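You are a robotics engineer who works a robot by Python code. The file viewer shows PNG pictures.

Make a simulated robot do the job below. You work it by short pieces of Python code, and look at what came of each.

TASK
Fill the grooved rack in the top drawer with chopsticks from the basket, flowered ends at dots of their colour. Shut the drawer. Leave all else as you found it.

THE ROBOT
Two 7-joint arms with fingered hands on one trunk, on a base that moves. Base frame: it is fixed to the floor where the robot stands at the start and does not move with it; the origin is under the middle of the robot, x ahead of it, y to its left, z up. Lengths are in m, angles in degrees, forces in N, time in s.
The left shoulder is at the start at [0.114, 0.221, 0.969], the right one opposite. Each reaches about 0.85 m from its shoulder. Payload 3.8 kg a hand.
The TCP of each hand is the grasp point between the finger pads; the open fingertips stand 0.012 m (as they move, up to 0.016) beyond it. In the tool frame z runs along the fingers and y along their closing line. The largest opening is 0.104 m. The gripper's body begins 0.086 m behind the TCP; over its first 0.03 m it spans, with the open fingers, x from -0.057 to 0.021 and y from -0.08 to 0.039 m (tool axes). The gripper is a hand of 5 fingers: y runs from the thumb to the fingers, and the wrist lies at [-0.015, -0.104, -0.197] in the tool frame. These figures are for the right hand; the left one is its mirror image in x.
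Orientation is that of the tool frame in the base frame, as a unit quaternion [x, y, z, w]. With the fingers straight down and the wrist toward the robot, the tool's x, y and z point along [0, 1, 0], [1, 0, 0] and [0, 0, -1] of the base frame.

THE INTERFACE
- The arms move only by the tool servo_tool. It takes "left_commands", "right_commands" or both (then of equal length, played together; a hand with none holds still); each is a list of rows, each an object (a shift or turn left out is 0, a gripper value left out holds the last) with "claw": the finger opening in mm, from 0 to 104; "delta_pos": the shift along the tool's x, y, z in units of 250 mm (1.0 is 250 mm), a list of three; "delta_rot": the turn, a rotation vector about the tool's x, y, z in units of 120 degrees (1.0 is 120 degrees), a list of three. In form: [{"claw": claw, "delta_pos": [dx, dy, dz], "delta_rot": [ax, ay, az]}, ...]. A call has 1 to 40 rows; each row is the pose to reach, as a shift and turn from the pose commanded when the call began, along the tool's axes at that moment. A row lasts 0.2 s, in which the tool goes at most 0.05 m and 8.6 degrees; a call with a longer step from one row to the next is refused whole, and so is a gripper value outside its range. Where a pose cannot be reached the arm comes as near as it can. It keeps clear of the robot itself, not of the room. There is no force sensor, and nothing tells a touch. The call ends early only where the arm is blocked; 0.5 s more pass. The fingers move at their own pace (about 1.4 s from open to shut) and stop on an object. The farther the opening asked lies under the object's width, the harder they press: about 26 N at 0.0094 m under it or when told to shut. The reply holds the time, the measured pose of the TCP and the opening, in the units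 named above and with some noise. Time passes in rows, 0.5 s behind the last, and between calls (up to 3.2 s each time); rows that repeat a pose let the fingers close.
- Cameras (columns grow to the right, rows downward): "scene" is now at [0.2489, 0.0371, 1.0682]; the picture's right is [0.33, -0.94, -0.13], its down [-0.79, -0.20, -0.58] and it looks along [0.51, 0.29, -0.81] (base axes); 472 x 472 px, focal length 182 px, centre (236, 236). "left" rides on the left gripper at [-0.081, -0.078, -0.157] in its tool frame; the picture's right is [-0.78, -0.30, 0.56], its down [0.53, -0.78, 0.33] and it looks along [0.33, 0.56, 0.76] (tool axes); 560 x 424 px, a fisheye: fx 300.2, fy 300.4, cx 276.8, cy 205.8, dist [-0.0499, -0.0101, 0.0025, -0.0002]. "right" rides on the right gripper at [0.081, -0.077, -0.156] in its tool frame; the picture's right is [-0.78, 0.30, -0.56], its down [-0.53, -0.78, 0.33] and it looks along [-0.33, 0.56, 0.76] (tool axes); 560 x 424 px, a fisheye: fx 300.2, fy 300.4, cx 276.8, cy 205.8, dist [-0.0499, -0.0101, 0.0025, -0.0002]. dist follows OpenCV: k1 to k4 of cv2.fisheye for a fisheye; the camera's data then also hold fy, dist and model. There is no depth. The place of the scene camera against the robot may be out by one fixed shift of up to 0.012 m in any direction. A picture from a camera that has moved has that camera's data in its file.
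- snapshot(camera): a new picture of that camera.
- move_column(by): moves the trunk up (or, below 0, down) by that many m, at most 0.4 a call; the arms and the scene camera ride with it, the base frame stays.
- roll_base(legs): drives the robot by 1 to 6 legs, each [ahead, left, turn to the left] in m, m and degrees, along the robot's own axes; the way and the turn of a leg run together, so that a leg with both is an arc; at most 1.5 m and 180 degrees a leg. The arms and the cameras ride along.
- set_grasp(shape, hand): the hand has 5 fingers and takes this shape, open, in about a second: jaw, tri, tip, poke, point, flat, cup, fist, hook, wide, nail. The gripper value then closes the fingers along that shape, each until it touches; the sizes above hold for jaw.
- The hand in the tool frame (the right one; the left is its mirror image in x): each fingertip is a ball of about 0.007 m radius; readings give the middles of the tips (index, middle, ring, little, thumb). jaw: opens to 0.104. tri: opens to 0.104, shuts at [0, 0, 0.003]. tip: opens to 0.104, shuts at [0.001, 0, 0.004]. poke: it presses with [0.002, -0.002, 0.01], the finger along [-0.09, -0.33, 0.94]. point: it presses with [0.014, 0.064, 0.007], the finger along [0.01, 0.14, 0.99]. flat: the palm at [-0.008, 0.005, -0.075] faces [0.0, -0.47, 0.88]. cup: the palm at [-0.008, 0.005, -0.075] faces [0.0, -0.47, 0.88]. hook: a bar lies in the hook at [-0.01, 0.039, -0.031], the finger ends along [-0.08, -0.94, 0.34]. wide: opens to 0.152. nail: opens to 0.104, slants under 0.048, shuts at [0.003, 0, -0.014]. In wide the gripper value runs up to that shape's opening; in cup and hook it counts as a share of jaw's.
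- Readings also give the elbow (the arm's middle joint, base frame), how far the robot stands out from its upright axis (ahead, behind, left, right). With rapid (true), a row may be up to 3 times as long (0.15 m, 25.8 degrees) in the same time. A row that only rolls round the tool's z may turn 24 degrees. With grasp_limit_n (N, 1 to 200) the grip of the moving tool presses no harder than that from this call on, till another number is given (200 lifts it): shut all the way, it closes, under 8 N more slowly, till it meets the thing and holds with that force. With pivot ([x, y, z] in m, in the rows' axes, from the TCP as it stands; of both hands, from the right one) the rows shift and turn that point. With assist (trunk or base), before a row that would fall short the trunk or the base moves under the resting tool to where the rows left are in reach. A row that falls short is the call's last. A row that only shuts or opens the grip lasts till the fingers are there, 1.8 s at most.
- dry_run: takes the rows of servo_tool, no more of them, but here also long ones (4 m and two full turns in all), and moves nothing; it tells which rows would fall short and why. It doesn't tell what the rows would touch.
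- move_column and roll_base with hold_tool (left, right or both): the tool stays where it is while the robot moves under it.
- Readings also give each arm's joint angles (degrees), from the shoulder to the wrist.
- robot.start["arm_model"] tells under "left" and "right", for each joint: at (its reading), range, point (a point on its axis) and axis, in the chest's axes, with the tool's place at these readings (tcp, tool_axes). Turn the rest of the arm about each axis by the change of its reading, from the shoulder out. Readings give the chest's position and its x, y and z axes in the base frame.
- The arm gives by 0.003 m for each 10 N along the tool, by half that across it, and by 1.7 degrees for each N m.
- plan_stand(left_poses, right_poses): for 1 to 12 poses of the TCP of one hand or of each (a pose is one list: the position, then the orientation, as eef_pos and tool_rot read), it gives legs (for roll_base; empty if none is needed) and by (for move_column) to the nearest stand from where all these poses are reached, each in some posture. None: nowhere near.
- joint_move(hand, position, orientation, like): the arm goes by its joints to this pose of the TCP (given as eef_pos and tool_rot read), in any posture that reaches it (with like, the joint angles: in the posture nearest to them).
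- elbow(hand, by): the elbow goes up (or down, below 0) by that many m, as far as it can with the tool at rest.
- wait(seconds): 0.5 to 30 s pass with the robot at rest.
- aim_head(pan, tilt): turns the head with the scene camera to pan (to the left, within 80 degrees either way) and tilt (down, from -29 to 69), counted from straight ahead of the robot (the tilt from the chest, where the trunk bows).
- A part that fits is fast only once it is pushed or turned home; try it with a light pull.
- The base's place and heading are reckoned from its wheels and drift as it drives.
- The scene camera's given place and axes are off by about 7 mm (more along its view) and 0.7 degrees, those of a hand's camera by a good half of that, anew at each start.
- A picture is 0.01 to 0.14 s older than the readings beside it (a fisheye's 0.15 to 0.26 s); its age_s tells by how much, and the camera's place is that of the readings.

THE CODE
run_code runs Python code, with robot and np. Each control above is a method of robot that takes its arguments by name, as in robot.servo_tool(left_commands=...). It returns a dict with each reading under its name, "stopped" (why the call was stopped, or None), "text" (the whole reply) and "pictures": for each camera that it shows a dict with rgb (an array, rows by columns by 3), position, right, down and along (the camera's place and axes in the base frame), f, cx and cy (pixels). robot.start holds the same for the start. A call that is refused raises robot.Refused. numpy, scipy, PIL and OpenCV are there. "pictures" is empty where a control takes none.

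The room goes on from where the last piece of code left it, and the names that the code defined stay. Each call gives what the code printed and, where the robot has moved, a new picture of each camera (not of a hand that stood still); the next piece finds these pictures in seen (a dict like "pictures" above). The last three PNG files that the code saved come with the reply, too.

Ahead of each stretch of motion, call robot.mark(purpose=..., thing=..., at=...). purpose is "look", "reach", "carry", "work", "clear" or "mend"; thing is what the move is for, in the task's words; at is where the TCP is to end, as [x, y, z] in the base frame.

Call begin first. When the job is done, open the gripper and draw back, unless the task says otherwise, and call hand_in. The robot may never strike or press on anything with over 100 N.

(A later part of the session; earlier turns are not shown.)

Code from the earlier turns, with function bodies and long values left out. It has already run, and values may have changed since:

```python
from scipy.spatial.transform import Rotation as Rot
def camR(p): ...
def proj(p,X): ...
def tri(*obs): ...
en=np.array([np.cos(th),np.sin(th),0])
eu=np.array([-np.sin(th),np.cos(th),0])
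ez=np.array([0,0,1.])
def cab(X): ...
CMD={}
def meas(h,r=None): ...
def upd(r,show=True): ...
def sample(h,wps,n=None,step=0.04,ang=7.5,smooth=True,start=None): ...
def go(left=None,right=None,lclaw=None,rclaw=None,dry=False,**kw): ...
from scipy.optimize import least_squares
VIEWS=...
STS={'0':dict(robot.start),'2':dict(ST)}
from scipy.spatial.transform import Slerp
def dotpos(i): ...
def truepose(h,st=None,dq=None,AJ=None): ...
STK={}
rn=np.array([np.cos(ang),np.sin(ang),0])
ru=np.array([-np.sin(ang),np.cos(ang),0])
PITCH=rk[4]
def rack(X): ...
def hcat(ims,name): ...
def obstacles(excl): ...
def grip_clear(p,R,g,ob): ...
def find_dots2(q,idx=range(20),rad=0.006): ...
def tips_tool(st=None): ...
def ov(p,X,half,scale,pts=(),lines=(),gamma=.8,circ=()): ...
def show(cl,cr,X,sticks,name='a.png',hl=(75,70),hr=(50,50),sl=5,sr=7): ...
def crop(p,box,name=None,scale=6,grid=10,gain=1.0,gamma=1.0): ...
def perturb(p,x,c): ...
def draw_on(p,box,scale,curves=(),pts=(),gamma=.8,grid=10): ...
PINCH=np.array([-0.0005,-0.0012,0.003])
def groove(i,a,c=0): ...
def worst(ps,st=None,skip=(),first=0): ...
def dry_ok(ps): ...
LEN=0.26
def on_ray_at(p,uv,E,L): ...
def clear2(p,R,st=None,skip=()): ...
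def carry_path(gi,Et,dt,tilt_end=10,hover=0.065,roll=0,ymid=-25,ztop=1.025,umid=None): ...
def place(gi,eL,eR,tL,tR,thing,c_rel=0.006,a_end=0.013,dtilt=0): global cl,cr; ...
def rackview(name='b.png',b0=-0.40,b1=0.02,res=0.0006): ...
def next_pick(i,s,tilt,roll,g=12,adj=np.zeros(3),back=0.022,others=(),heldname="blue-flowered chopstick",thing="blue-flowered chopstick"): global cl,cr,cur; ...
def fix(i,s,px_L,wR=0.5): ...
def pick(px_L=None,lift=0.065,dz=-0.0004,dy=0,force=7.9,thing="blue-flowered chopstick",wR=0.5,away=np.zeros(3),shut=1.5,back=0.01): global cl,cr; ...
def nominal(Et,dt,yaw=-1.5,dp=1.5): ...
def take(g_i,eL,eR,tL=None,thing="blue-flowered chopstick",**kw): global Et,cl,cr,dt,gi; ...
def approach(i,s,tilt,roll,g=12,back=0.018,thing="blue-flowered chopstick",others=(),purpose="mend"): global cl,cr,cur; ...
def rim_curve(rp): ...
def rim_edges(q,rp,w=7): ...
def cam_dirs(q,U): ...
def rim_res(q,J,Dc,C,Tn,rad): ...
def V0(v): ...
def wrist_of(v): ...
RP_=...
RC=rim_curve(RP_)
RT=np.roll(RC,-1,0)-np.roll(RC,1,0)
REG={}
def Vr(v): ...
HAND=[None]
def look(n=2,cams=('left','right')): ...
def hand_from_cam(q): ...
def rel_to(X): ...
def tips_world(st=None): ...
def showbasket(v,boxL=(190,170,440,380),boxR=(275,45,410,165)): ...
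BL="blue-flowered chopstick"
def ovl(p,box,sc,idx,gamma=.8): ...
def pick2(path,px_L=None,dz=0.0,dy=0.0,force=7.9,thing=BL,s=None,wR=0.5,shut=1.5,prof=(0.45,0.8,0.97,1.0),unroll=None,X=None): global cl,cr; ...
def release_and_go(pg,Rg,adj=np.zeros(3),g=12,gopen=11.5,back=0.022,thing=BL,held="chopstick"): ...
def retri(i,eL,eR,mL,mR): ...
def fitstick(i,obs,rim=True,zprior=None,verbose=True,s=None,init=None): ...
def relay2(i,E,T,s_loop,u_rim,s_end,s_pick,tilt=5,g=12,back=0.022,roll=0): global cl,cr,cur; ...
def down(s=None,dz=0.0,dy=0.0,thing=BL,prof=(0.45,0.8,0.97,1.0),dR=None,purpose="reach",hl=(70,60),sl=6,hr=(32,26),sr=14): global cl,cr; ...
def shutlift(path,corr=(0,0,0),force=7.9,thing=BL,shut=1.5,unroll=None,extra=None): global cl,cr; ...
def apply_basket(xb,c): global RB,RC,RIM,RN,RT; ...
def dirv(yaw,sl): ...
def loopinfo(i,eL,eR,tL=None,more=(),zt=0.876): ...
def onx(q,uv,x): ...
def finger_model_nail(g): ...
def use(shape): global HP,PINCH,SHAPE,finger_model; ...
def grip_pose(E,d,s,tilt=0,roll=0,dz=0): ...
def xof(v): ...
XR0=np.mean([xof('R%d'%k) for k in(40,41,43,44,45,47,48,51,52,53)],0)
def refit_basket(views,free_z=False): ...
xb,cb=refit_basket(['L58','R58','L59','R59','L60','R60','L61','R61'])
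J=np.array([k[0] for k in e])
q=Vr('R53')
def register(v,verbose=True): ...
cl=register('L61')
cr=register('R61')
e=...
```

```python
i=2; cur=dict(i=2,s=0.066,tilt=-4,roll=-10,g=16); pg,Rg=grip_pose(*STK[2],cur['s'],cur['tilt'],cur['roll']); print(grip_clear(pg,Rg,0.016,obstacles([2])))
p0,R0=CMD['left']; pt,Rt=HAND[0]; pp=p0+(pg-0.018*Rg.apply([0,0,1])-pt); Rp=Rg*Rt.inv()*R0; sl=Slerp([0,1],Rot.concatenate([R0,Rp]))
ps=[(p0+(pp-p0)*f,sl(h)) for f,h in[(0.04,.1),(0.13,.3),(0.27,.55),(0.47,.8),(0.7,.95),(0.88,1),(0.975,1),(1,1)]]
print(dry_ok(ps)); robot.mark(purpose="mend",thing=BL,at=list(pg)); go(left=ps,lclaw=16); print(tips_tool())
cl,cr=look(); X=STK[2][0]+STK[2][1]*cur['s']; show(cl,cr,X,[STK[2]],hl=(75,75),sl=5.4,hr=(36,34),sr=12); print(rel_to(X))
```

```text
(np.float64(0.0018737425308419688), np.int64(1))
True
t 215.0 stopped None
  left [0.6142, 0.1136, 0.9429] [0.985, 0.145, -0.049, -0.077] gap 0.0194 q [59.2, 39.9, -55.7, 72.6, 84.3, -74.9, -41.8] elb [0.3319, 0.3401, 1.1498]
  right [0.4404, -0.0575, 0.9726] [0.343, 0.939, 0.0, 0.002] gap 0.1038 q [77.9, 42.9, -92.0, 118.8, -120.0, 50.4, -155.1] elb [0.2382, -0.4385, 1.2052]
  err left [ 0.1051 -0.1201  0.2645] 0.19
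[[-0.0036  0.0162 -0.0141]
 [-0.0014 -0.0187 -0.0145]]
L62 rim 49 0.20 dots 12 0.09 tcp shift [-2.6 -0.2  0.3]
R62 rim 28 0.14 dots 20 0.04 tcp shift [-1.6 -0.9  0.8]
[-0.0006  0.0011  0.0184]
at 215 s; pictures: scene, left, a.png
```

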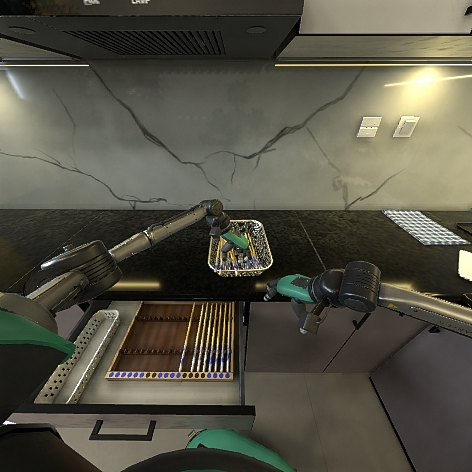

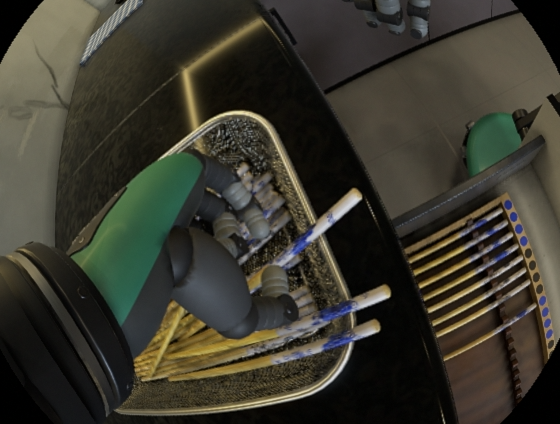

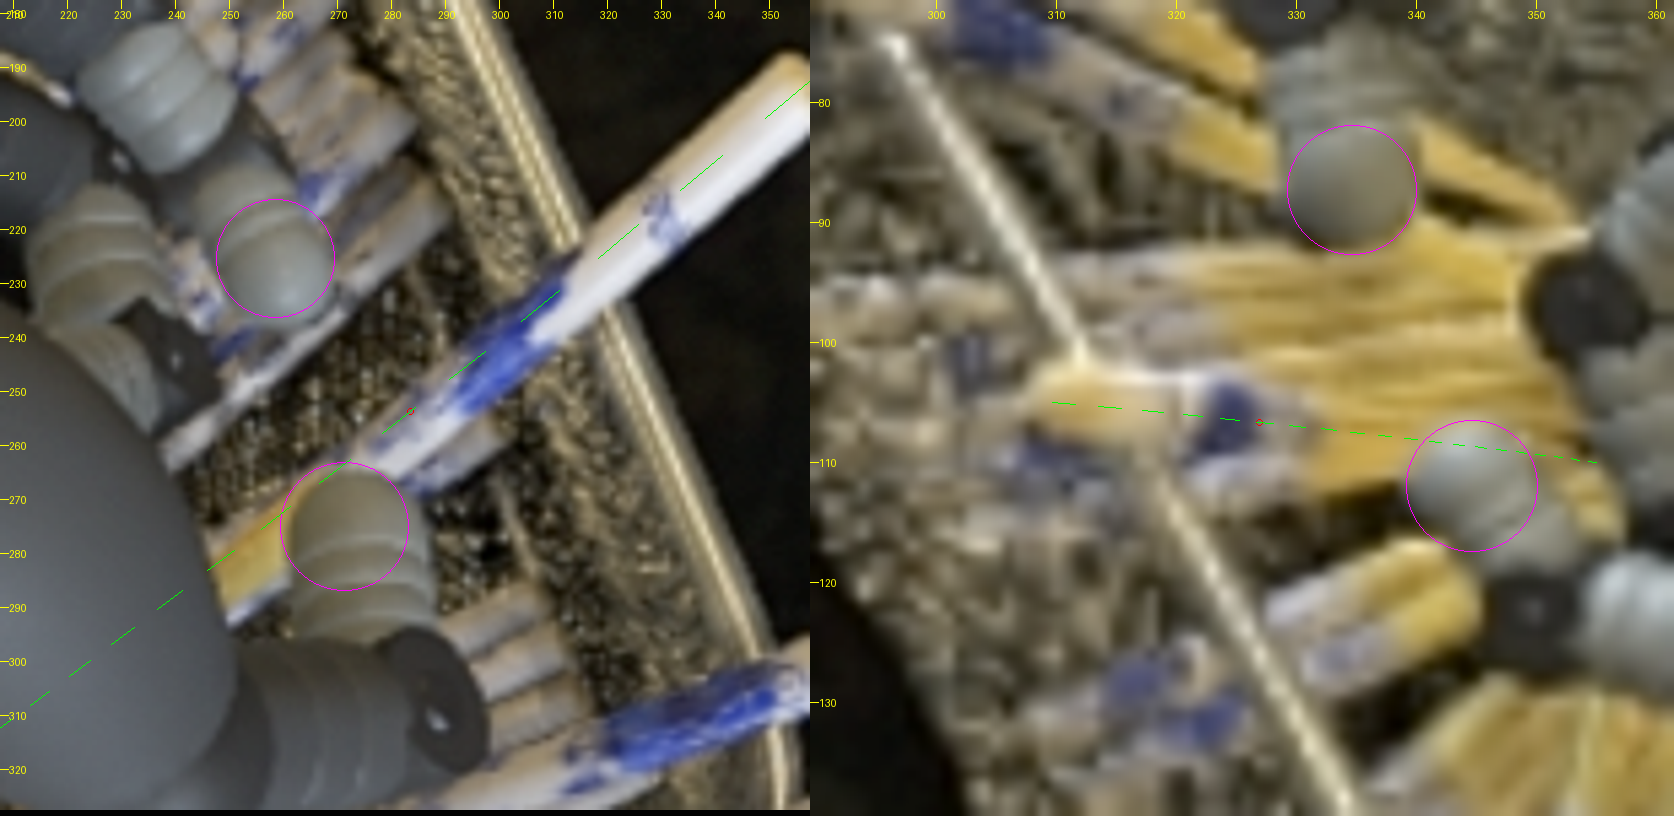

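```python
UPN=[(0,0,6,6),(0,0,14,14),(-1,0,23,23),(-4,0,34,34),(-10,0,46,46),(-17,0,56,56),(-21,0,61,61)]
pick2(UPN,dy=-0.0007,dz=0.0,force=5,shut=0)
```

```text
rel [-0.0006  0.0004  0.0184]
[('h-counter', 0.065), ('h-side', 0.098)]
t 218.4 stopped None
  left [0.593, 0.1101, 0.9882] [0.985, 0.169, -0.035, 0.005] gap 0.0 q [55.0, 49.6, -50.5, 87.1, 90.7, -69.4, -36.5] elb [0.3039, 0.3858, 1.1544]
  right [0.4404, -0.0577, 0.9727] [0.343, 0.939, 0.0, 0.002] gap 0.1038 q [78.1, 43.0, -91.9, 119.0, -119.7, 50.6, -155.1] elb [0.2384, -0.4401, 1.2065]
  err left [1.4673 0.4579 2.6707] 0.16
[[-0.0047  0.0039 -0.0142]
 [-0.003  -0.0078 -0.0158]]
L63 rim 58 0.12 dots 12 0.11 tcp shift [-1.5  1.5 -1.6]
R63 rim 39 0.16 dots 20 0.05 tcp shift [-1.7 -0.9  0.8]
at 218 s; pictures: scene, left, a.png
```

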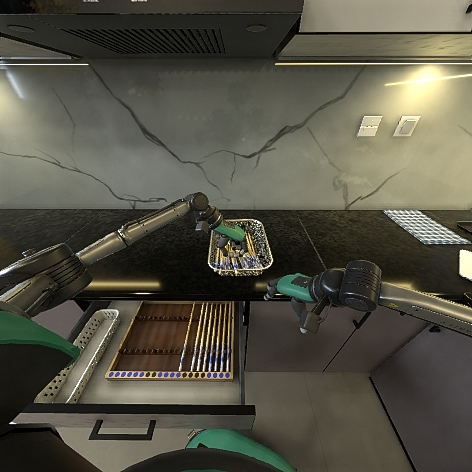

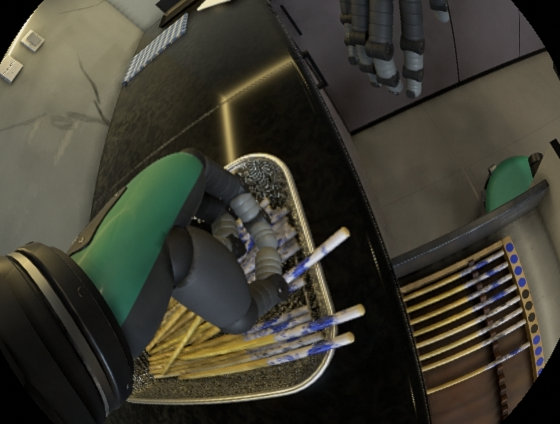

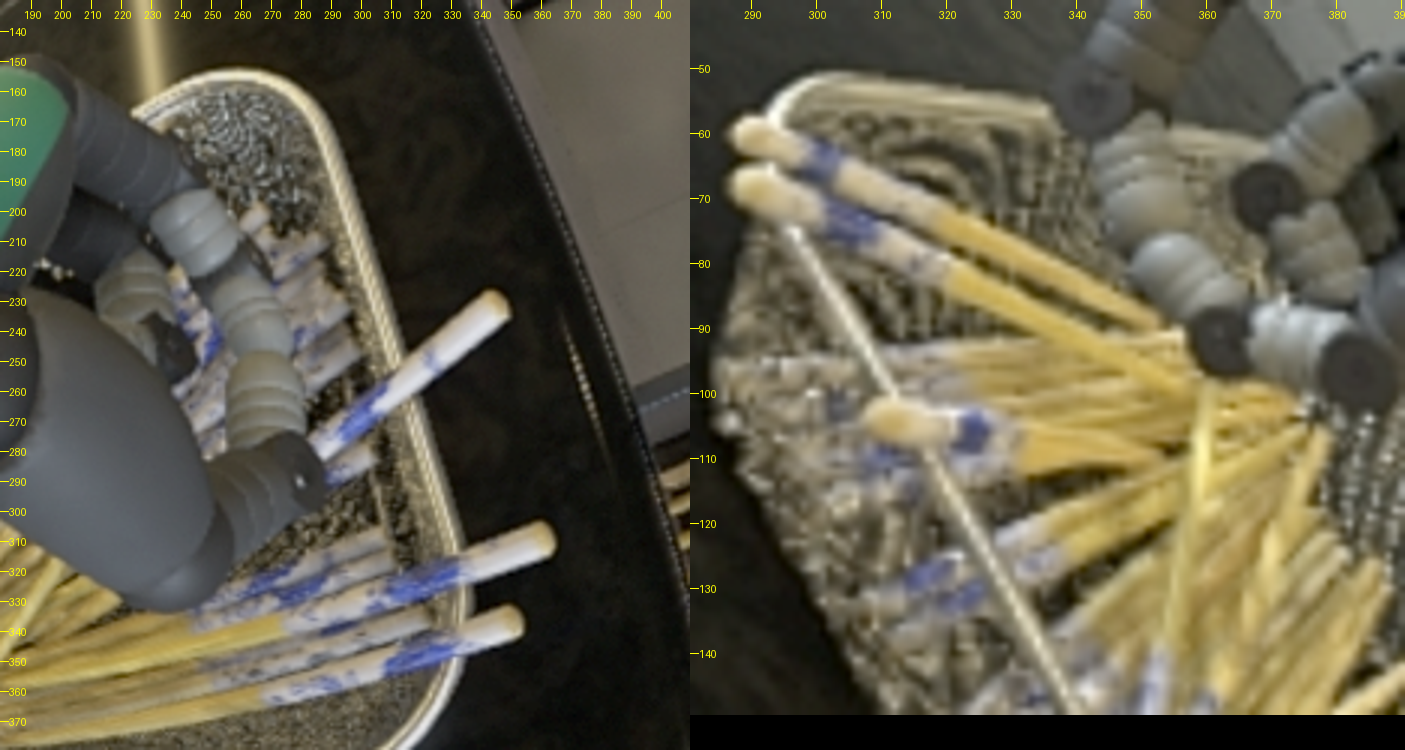

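```python
fitstick(2,[(cl,345.5,231,0),(cr,309.5,104.2,0),(cl,286,277,None),(cr,331.5,107.7,0.085),(cr,350,109.3,None)],rim=True,zprior=[(LEN,0.876,0.004)],s=0.066)
cur=dict(i=2,s=0.066,tilt=-4,roll=-10,g=13); pg,Rg=grip_pose(*STK[2],cur['s'],cur['tilt'],cur['roll'],dz=0.0005)
p0,R0=CMD['left']; pt,Rt=HAND[0]; pp=p0+(pg-pt)+ez*0.002; Rp=Rg*Rt.inv()*R0; sl=Slerp([0,1],Rot.concatenate([R0,Rp]))
dp=pp-p0; dh=dp*np.array([1,1,0])
ps=[(p0+dh*h+ez*dp[2]*f,sl(h)) for f,h in[(0.05,.2),(0.2,.6),(0.42,.92),(0.65,1),(0.85,1),(0.97,1),(1,1)]]
robot.mark(purpose="mend",thing=BL,at=list(pg)); go(left=ps,lclaw=13); print(tips_tool())
cl,cr=look(); X=STK[2][0]+STK[2][1]*cur['s']; show(cl,cr,X,[STK[2]],hl=(70,70),sl=5.6,hr=(30,28),sr=14); print(rel_to(X))
```

```text
2 [-0.0105 -0.2835  0.958 ] yaw 7.8 slope 18.1 tip [ 0.2344 -0.2501  0.8774]
 chi 1.84 moved [ 0.7  0.8 -0.2] rel [0.0248 0.0038 0.0613]
t 220.0 stopped None
  left [0.613, 0.1133, 0.9269] [0.985, 0.148, -0.053, -0.073] gap 0.0137 q [58.0, 40.0, -56.1, 72.2, 84.4, -73.2, -42.3] elb [0.3269, 0.3433, 1.1431]
  right [0.4405, -0.0576, 0.9726] [0.343, 0.939, 0.0, 0.002] gap 0.1038 q [78.1, 42.9, -91.9, 119.0, -119.8, 50.6, -155.1] elb [0.2384, -0.4401, 1.2065]
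  err left [ 1.6119 -1.6996  2.7646] 0.45
[[-0.0028  0.014  -0.0147]
 [-0.0029 -0.0142 -0.0159]]
L64 rim 63 0.24 dots 11 0.20 tcp shift [-2.   0.6  4. ]
R64 rim 37 0.24 dots 20 0.04 tcp shift [-1.7 -0.9  0.8]
[ 0.0012 -0.0006  0.0056]
at 220 s; pictures: scene, left, a.png
```

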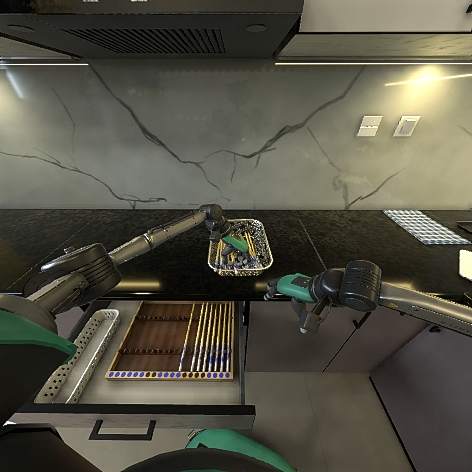

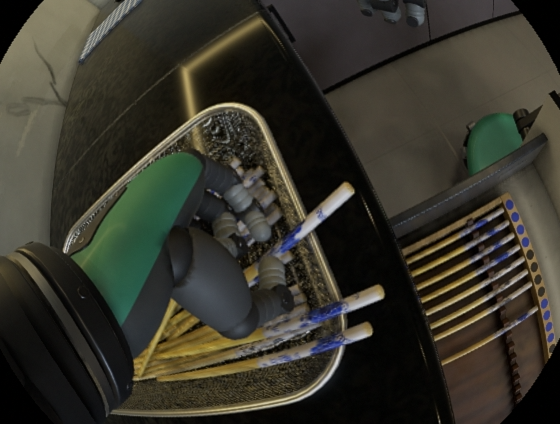

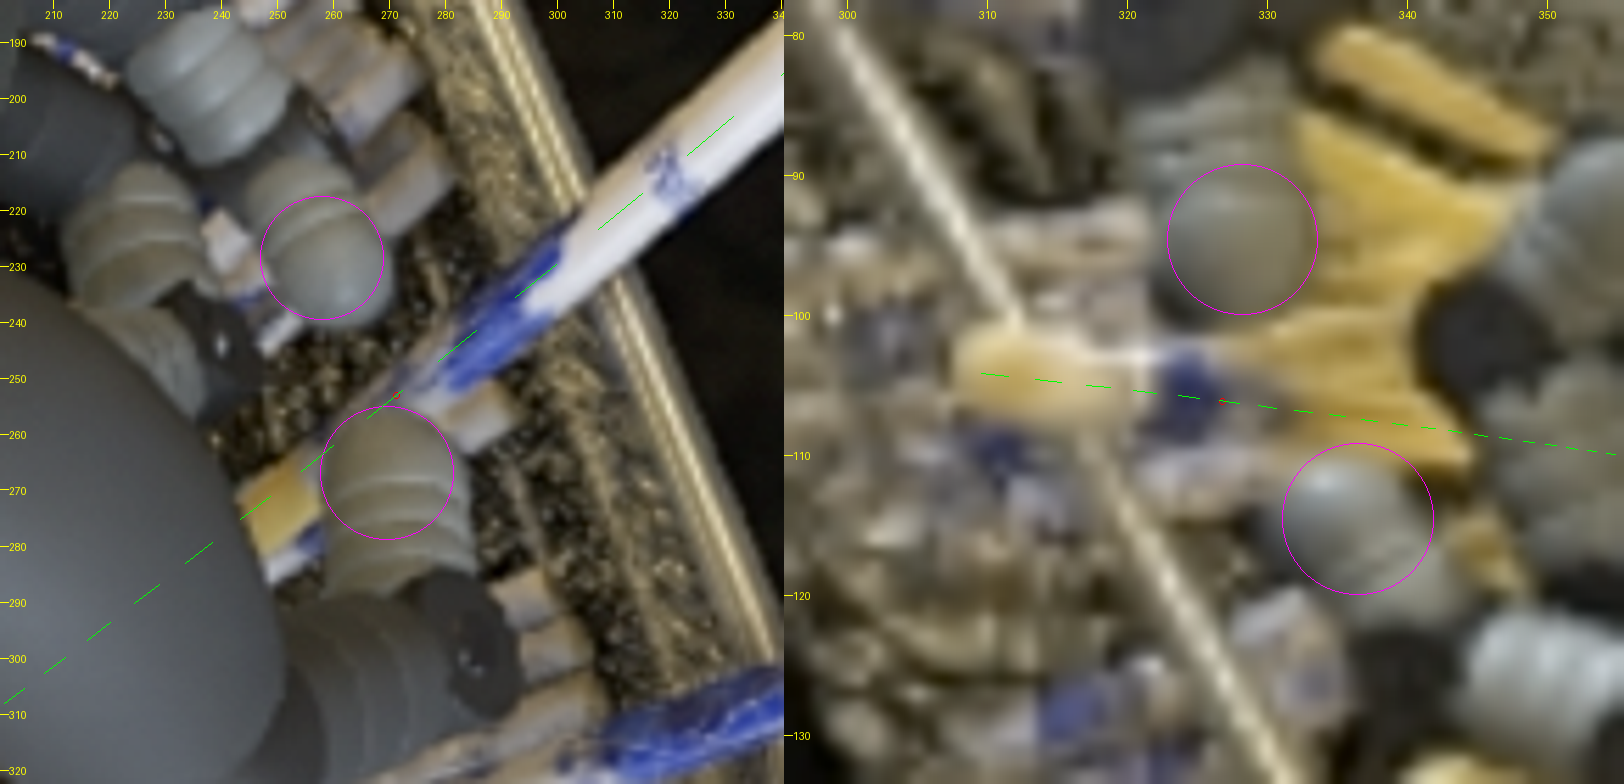

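```python
r=robot.snapshot(camera='left'); print(r['text'][:600]); print({k:v for k,v in r['pictures']['left'].items() if k!='rgb'})
cl,cr=look(); X=STK[2][0]+STK[2][1]*cur['s']; show(cl,cr,X,[STK[2]],hl=(70,70),sl=5.6,hr=(30,28),sr=14); print(rel_to(X))
```

```text
taken
{'position': array([0.5327, 0.1437, 1.1007]), 'right': array([-0.8911,  0.12  , -0.4376]), 'down': array([ 0.2463,  0.9379, -0.2443]), 'along': array([ 0.3812, -0.3255, -0.8653]), 'f': 300.2, 'cx': 276.8, 'cy': 205.8, 'fy': 300.4, 'dist': array([-0.0499, -0.0101,  0.0025, -0.0002]), 'model': 'fisheye', 'age_s': 0.221}
L65 rim 62 0.24 dots 11 0.20 tcp shift [-2.   0.6  4. ]
R65 rim 37 0.24 dots 20 0.04 tcp shift [-1.7 -0.9  0.8]
[ 0.0012 -0.0006  0.0056]
at 220 s; pictures: a.png
```

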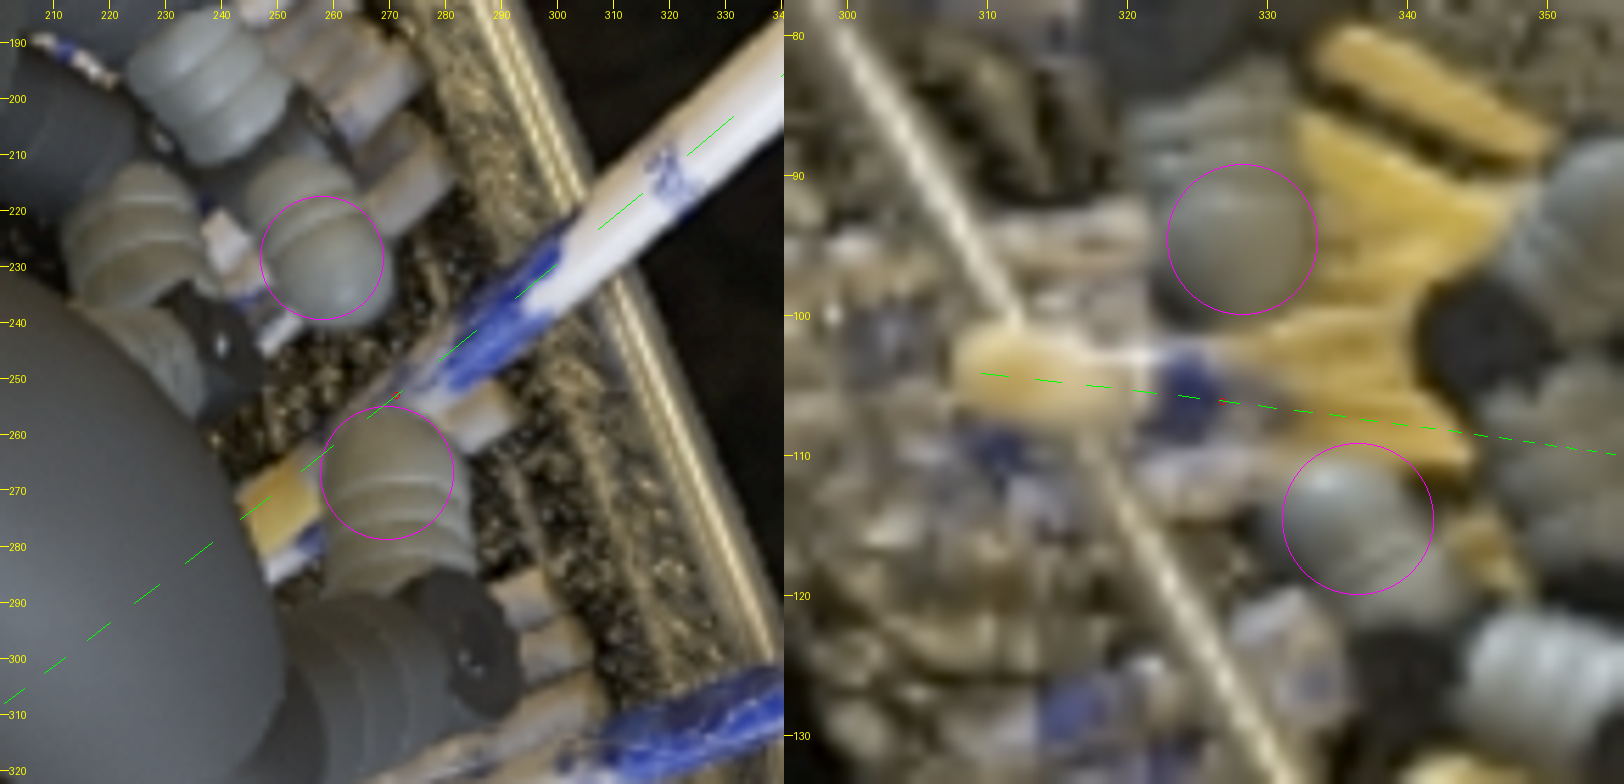

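```python
m0=meas('left')[0]; r=robot.wait(seconds=0.5); upd(r); print((meas('left')[0]-m0)*1000,tips_tool())
cl,cr=look(); X=STK[2][0]+STK[2][1]*cur['s']; show(cl,cr,X,[STK[2]],hl=(70,70),sl=5.6,hr=(30,28),sr=14); print(rel_to(X))
```

```text
t 220.5 stopped None
  left [0.6126, 0.1141, 0.927] [0.985, 0.148, -0.053, -0.073] gap 0.0137 q [57.9, 40.1, -56.0, 72.2, 84.5, -73.2, -42.4] elb [0.328, 0.3439, 1.1451]
  right [0.4404, -0.0576, 0.9726] [0.343, 0.939, 0.0, 0.002] gap 0.1038 q [78.1, 42.9, -91.9, 119.0, -119.8, 50.6, -155.1] elb [0.2384, -0.4401, 1.2065]
[-0.4  0.8  0.1] [[-0.0028  0.014  -0.0147]
 [-0.0029 -0.0142 -0.0159]]
L66 rim 61 0.24 dots 10 0.21 tcp shift [-3.6  0.3  1.1]
R66 rim 32 0.33 dots 20 0.04 tcp shift [-1.7 -1.   0.7]
[ 0.0009 -0.001   0.0026]
at 221 s; pictures: scene, a.png
```

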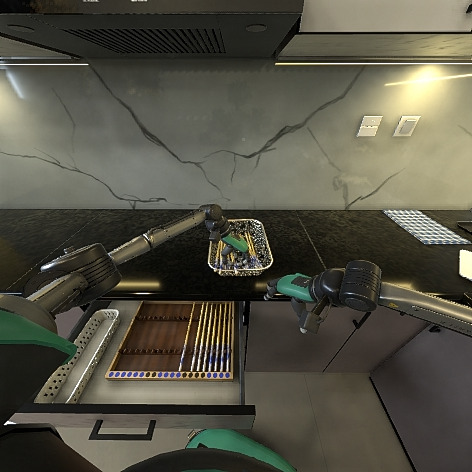

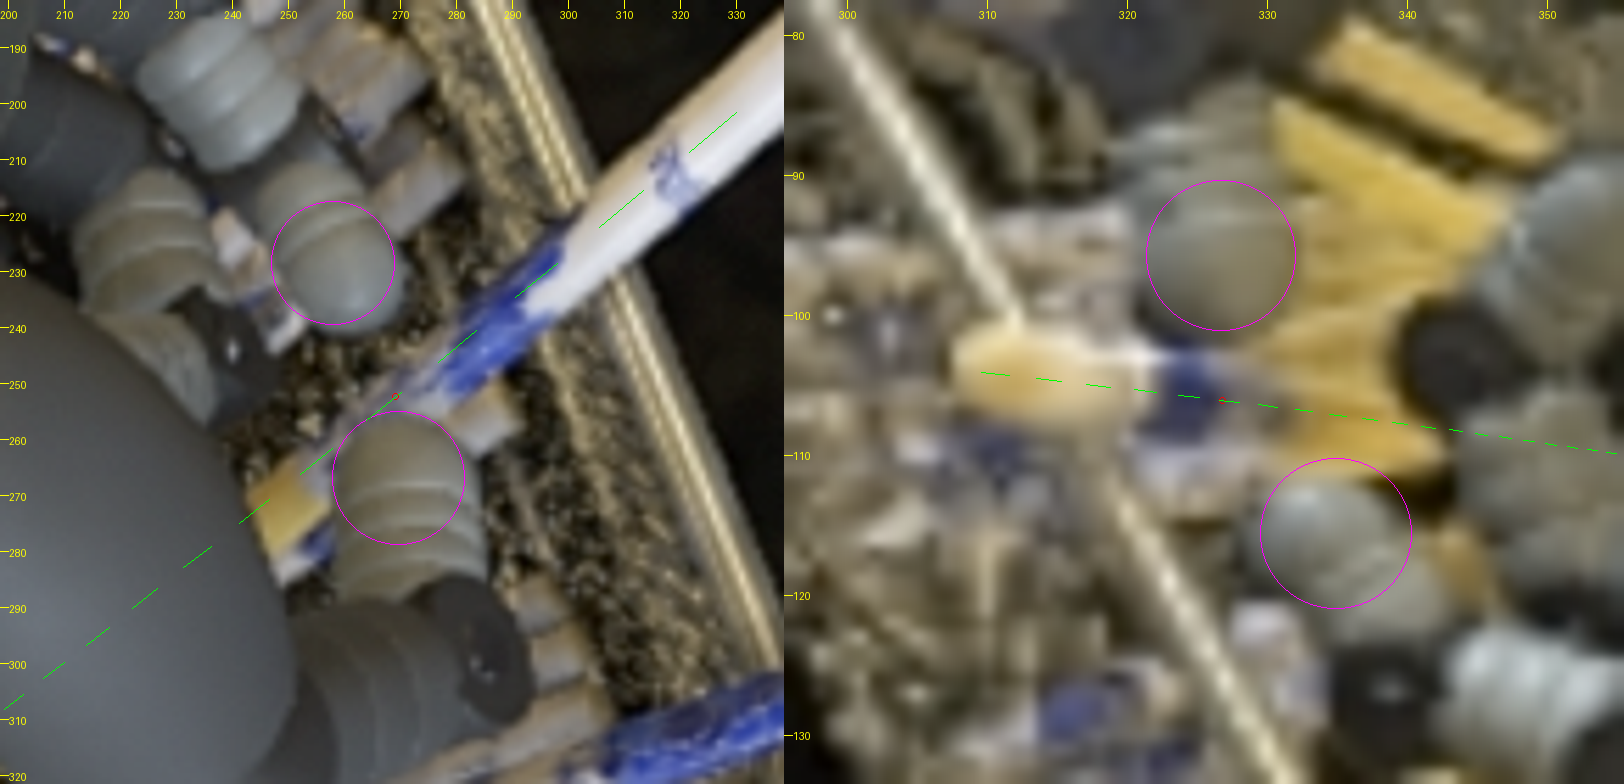

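```python
p0,R0=CMD['left']; p1=p0+R0.apply([0,-0.0016,0.0048]); m0=meas('left')[0]
r=go(left=[(p0*0.3+p1*0.7,R0),(p1,R0),(p1,R0),(p1,R0),(p1,R0)],lclaw=[None,None,None,0,0],grasp_limit_n=5); print(R0.inv().apply(meas('left')[0]-m0)*1000,tips_tool())
cl,cr=look(); show(cl,cr,X,[STK[2]],hl=(70,70),sl=5.6,hr=(30,28),sr=14); print(rel_to(X))
```

```text
t 222.5 stopped None
  left [0.6117, 0.1167, 0.9224] [0.985, 0.149, -0.051, -0.074] gap 0.0045 q [57.4, 40.4, -55.9, 72.4, 84.5, -72.8, -42.8] elb [0.3276, 0.3422, 1.1425]
  right [0.4404, -0.0576, 0.9726] [0.343, 0.939, 0.0, 0.002] gap 0.1038 q [78.1, 42.9, -91.9, 119.0, -119.8, 50.6, -155.1] elb [0.2384, -0.4401, 1.2065]
  err left [ 1.3429 -0.4522  2.7259] 0.24
[ 0.2687 -1.9631  4.9804] [[-0.0048  0.008  -0.0143]
 [-0.0036 -0.0117 -0.0162]]
L67 rim 67 0.23 dots 11 0.23 tcp shift [-1.4  0.7  0.6]
R67 rim 38 0.21 dots 20 0.04 tcp shift [-1.7 -0.9  0.7]
[ 0.0009  0.0012 -0.0023]
at 222 s; pictures: scene, left, a.png
```

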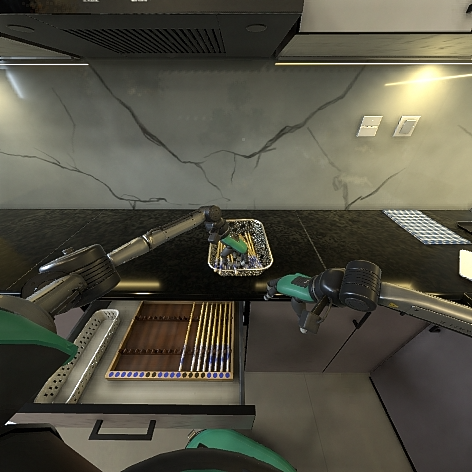

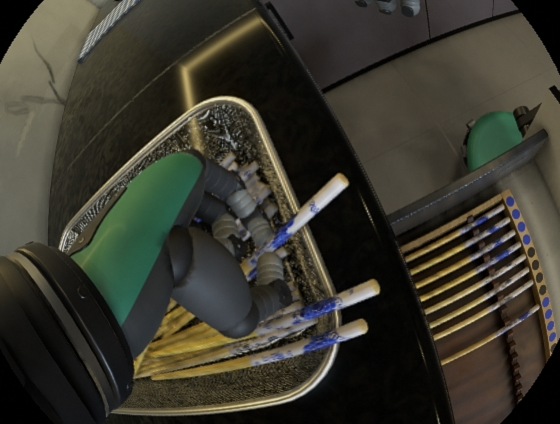

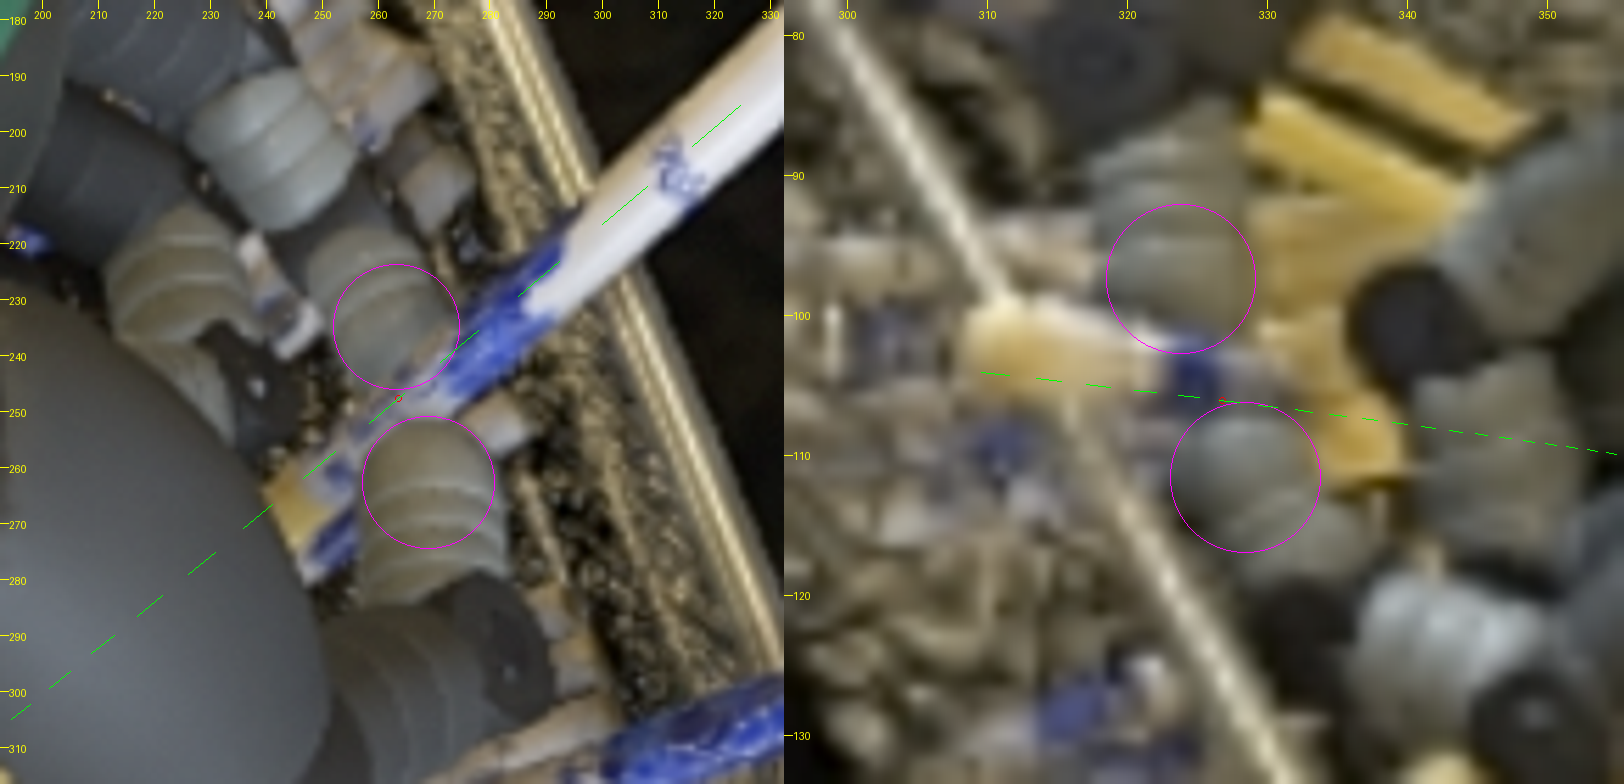

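```python
def lift(path,unroll=None,force=None):
    global cl,cr
    i=cur['i']; s=cur['s']; d=STK[i][1]; p1,R0=CMD['left']; ps=[]
    side=np.cross(ez,d); side/=np.linalg.norm(side); un=-np.clip(cur['roll'],-38,38) if unroll is None else unroll
    for k,(a,b,c,t) in enumerate(path):
        ur=np.sign(un)*min(abs(un),7.3*k); pitch=(c-t)/1000/(LEN-s)
        R=Rot.from_rotvec(side*pitch)*Rot.from_rotvec(-d*np.radians(ur))*R0
        ps.append((p1+R0.apply(PINCH)+(a*en+b*eu+c*ez)/1000-R.apply(PINCH),R))
    go(left=ps,**({'grasp_limit_n':force} if force else {})); print(tips_tool())
    cl,cr=look(); c=proj(cr,meas('left')[0]); x,y=int(c[0]),int(c[1])
    hcat([crop(cl,(180,130,410,380),None,3,10,gamma=.7),crop(cr,(x-60,max(0,y-55),x+50,y+55),None,6.5,10,gamma=.7)],'a.png')
lift(UPN)
```

```text
t 224.3 stopped None
  left [0.5921, 0.1105, 0.9818] [0.984, 0.172, -0.036, 0.006] gap 0.004 q [54.0, 49.7, -50.3, 87.0, 90.7, -68.7, -36.7] elb [0.3045, 0.388, 1.1518]
  right [0.4403, -0.0576, 0.9725] [0.343, 0.939, 0.0, 0.002] gap 0.1038 q [78.0, 42.9, -92.0, 118.9, -119.8, 50.5, -155.1] elb [0.2423, -0.4382, 1.209]
  err left [ 1.6439 -0.5192  1.1116] 0.17
[[-0.0048  0.008  -0.0143]
 [-0.0017 -0.0112 -0.0154]]
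L68 rim 55 0.12 dots 12 0.13 tcp shift [-1.3  1.4 -1. ]
R68 rim 30 0.15 dots 20 0.05 tcp shift [-1.6 -0.8  0.9]
at 224 s; pictures: scene, left, a.png
```

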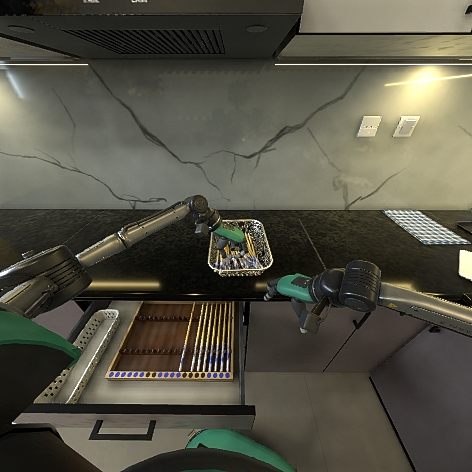

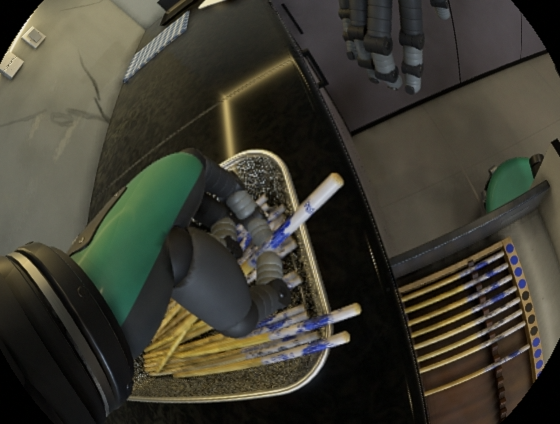

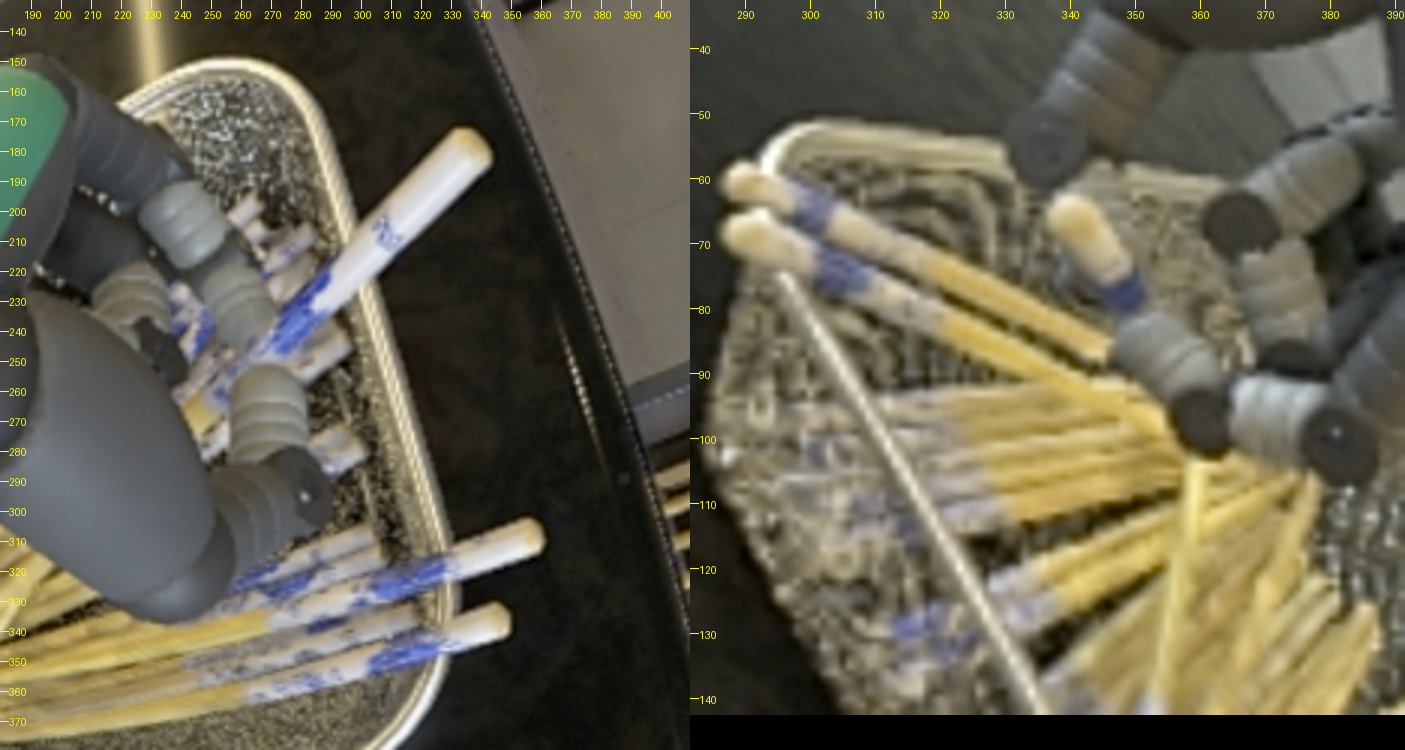

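```python
def held(eL,eR,tL=None):
    pt,Rt=HAND[0]; E,e=tri((cl,*eL),(cr,*eR)); Et=Rt.inv().apply(E-pt); pin=tips_tool().mean(0)+[0,0,0.0008]
    d=pin-Et; s=np.linalg.norm(d); d/=s
    if tL is not None: d=Rt.inv().apply(on_ray_at(cl,tL,E,LEN)-E)/LEN
    print('end in tool',Et,e,'s',round(s,4),'yaw',round(np.degrees(np.arctan2(d[1],d[0])),1),'pitch',round(np.degrees(np.arcsin(d[2])),1),'tip',cab(E+Rt.apply(d)*LEN),'tip px',proj(cl,E+Rt.apply(d)*LEN))
    return Et,d
def carry(gi,Et,dt,thing,tilt_end=12,roll=0,hover=None,ztop=None,ymid=-25,umid=None,force=None,move=True):
    s=-Et[0]/dt[0]; pit=np.arcsin(dt[2]); over=LEN-s
    hover=hover or max(0.035,over*np.sin(pit-np.radians(tilt_end))+0.02); ztop=ztop or max(1.0,0.985+over*np.sin(pit-np.radians(6)))+(Et+dt*s)[2]-0.004
    w=carry_path(gi,Et,dt,tilt_end,hover,roll,ymid,ztop,umid); ps=sample('left',w,step=0.038,ang=6.5)
    pl,Rl=ps[-2]; pf,Rf=ps[-1]; ps=ps[:-1]+[(pl+(pf-pl)*0.6,Rf),(pl+(pf-pl)*0.9,Rf),(pl+(pf-pl)*0.99,Rf),(pf,Rf)]
    wo=worst(ps,(Et,dt),first=2); print('hover %.3f ztop %.3f'%(hover,ztop),wo)
    if wo[0][1]<0.002: print('TOO CLOSE, not moved'); return False
    if not dry_ok(ps) or not move: return False
    robot.mark(purpose="carry",thing=thing,at=list(groove(gi,0.012+s,0.005)))
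    go(left=ps,**({'grasp_limit_n':force} if force else {})); print(tips_tool()); return True
del STK[2]
take(10,(338.5,177),(340,65.5),thing=BL,tilt_end=13)
```

```text
end in tool [-0.066  -0.002  -0.0373] [0.0006, 0.0006] s 0.0669 yaw 0.3 pitch 20.3 tip [ 0.2043 -0.2485  0.9168] tip px [176.6083 336.0277]
hover 0.049 ztop 1.020 [('s-counter', 0.013), ('s-ends', 0.014), ('s-basket', 0.018), ('s-front', 0.031)]
t 228.4 stopped None
  left [0.4009, 0.2746, 0.728] [0.99, 0.092, 0.11, -0.01] gap 0.0039 q [23.9, 77.5, -76.5, 96.7, 139.6, -15.9, -116.6] elb [0.18, 0.474, 1.1819]
  right [0.4404, -0.0575, 0.9726] [0.343, 0.939, 0.0, 0.002] gap 0.1038 q [77.9, 42.9, -92.1, 118.8, -120.0, 50.4, -155.1] elb [0.2423, -0.4382, 1.209]
  err left [2.0667 0.419  1.4407] 0.17
[[-0.0048  0.008  -0.0143]
 [-0.0032 -0.011  -0.0166]]
L69 rim 0 0.00 dots 18 0.05 tcp shift [-4.6 -0.3  1.3]
R69 rim 42 0.16 dots 20 0.05 tcp shift [-1.7 -0.9  0.8]
at 228 s; pictures: scene, left, a.png
```

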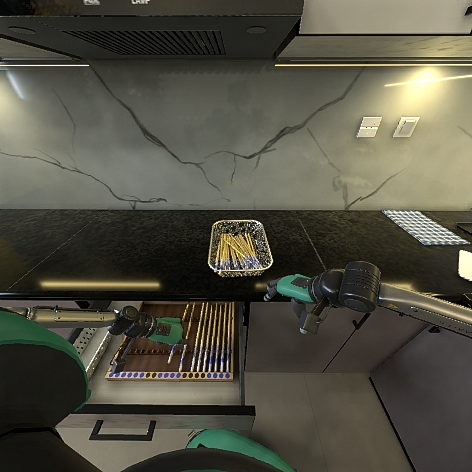

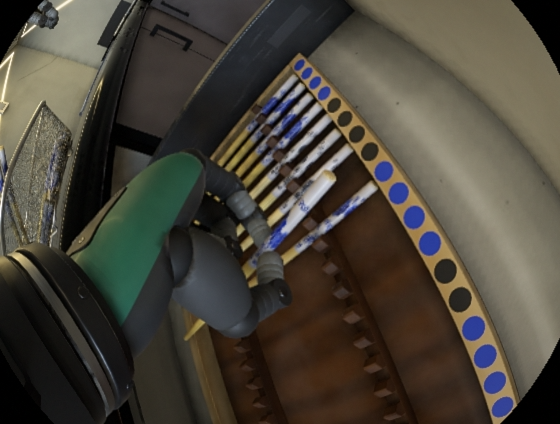

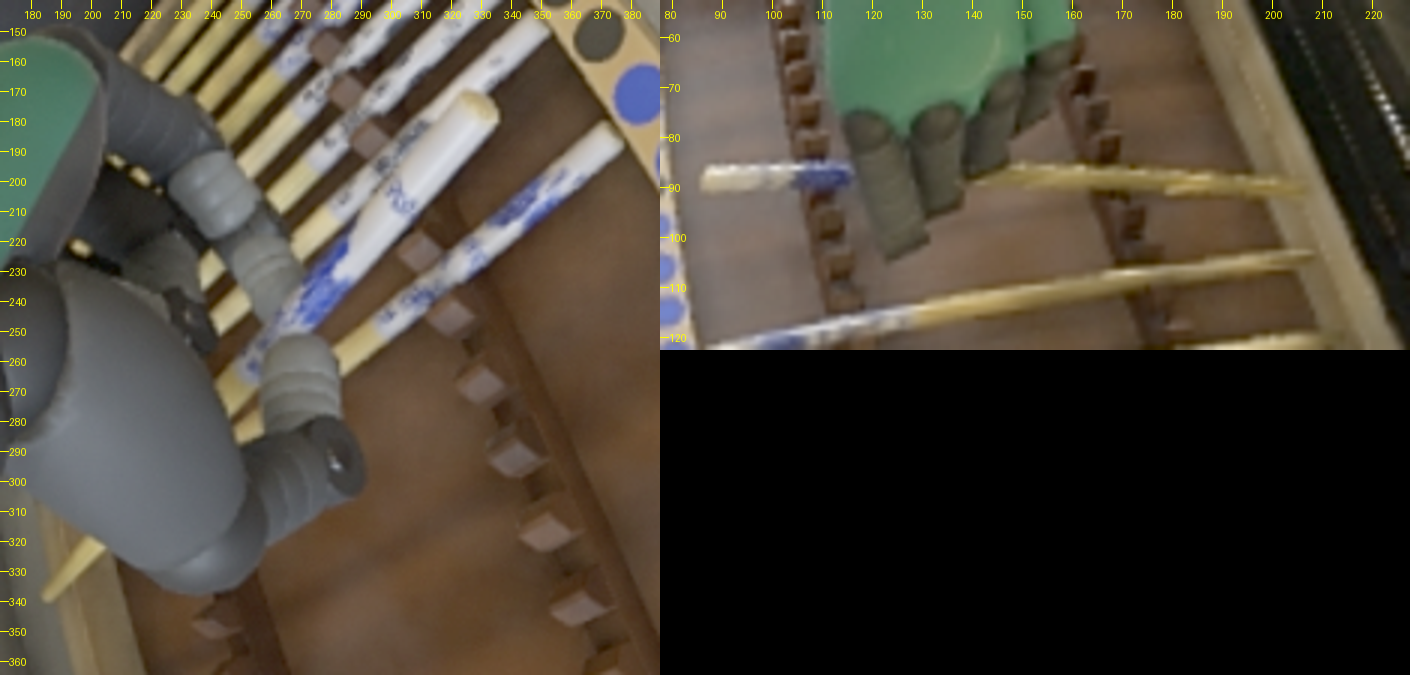

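```python
def lower_path(gi,E,T,pt2,Rt2,c_rel=0.004,a_end=0.012,dtilt=0):
    d=(T-E)/np.linalg.norm(T-E); Et=Rt2.inv().apply(E-pt2); dt=Rt2.inv().apply(d); s=(PINCH[0]-Et[0])/dt[0]; pin=Et+dt*s; P=E+d*s
    dyaw=-np.arctan2(d@ru,d@rn); thf=min(np.arctan2(c_rel+0.006,0.185-s),np.arcsin(-d[2])-np.radians(dtilt))
    Pt=groove(gi,a_end+s*np.cos(thf),c_rel); p0,R0=CMD['left']
    print('s %.4f dyaw %.1f shift'%(s,np.degrees(dyaw)),np.round(rack(Pt)-rack(P),4),'slope %.1f'%np.degrees(np.arcsin(-d[2])),'pin',pin)
    ps=[]
    for f,g in[(0.08,0.35),(0.24,0.8),(0.46,1),(0.68,1),(0.86,1),(0.96,1),(0.995,1),(1,1)]:
        dR=Rot.from_rotvec(ez*dyaw*g)*Rot.from_rotvec(-ru*np.radians(dtilt*f)); R=dR*R0
        sh=(Pt-P)*np.array([g,g,f]); ps.append((p0+R0.apply(pin)+sh-R.apply(pin),R))
    return ps
def meas_rack(eL,eR,tL,tR):
    E,e1=tri((cl,*eL),(cr,*eR)); T,e2=tri((cl,*tL),(cr,*tR)); e,t=rack(E),rack(T)
    print('end',e,e1,'tip',t,e2,'len %.4f'%np.linalg.norm(T-E))
    for a in(0.071,0.196): x=e+(t-e)*(a-e[0])/(t[0]-e[0]); print(' bar',a,'groove %.2f'%(-x[1]/PITCH),'height %.4f'%x[2])
    return (E,T)+tuple(HAND[0])
place(10,(330,174),(86.3,88.3),(184.5,339),(206.5,90.5),BL,c_rel=0.0095,a_end=0.0125,dtilt=1)
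```

```text
end [ 0.0103 -0.1984  0.0674] [0.0002, 0.0002] tip [ 0.266  -0.2003  0.0169] [0.0, 0.0] len 0.2606
 bar 0.071 groove 9.93 height 0.0554
 bar 0.196 groove 9.97 height 0.0307
s 0.0668 dyaw 0.4 shift [ 0.0029 -0.0014 -0.0449] slope 11.2 pin [-0.003  -0.0024 -0.0156]
[('h-front', 0.024), ('h-counter', 0.063)]
t 230.5 stopped None
  left [0.404, 0.2743, 0.6851] [0.988, 0.097, 0.118, -0.01] gap 0.0045 q [17.5, 69.7, -70.8, 87.2, 143.6, -16.7, -125.0] elb [0.1783, 0.4591, 1.1438]
  right [0.4404, -0.0576, 0.9726] [0.343, 0.939, 0.0, 0.002] gap 0.1038 q [77.9, 42.9, -92.1, 118.8, -120.0, 50.3, -155.1] elb [0.2423, -0.4382, 1.209]
  err left [1.8094 0.8108 3.3705] 0.36
L70 rim 0 0.00 dots 17 0.16 tcp shift [-3.2 -0.7  1.2]
R70 rim 37 0.14 dots 20 0.05 tcp shift [-1.6 -0.9  0.8]
at 230 s; pictures: scene, left, a.png
```

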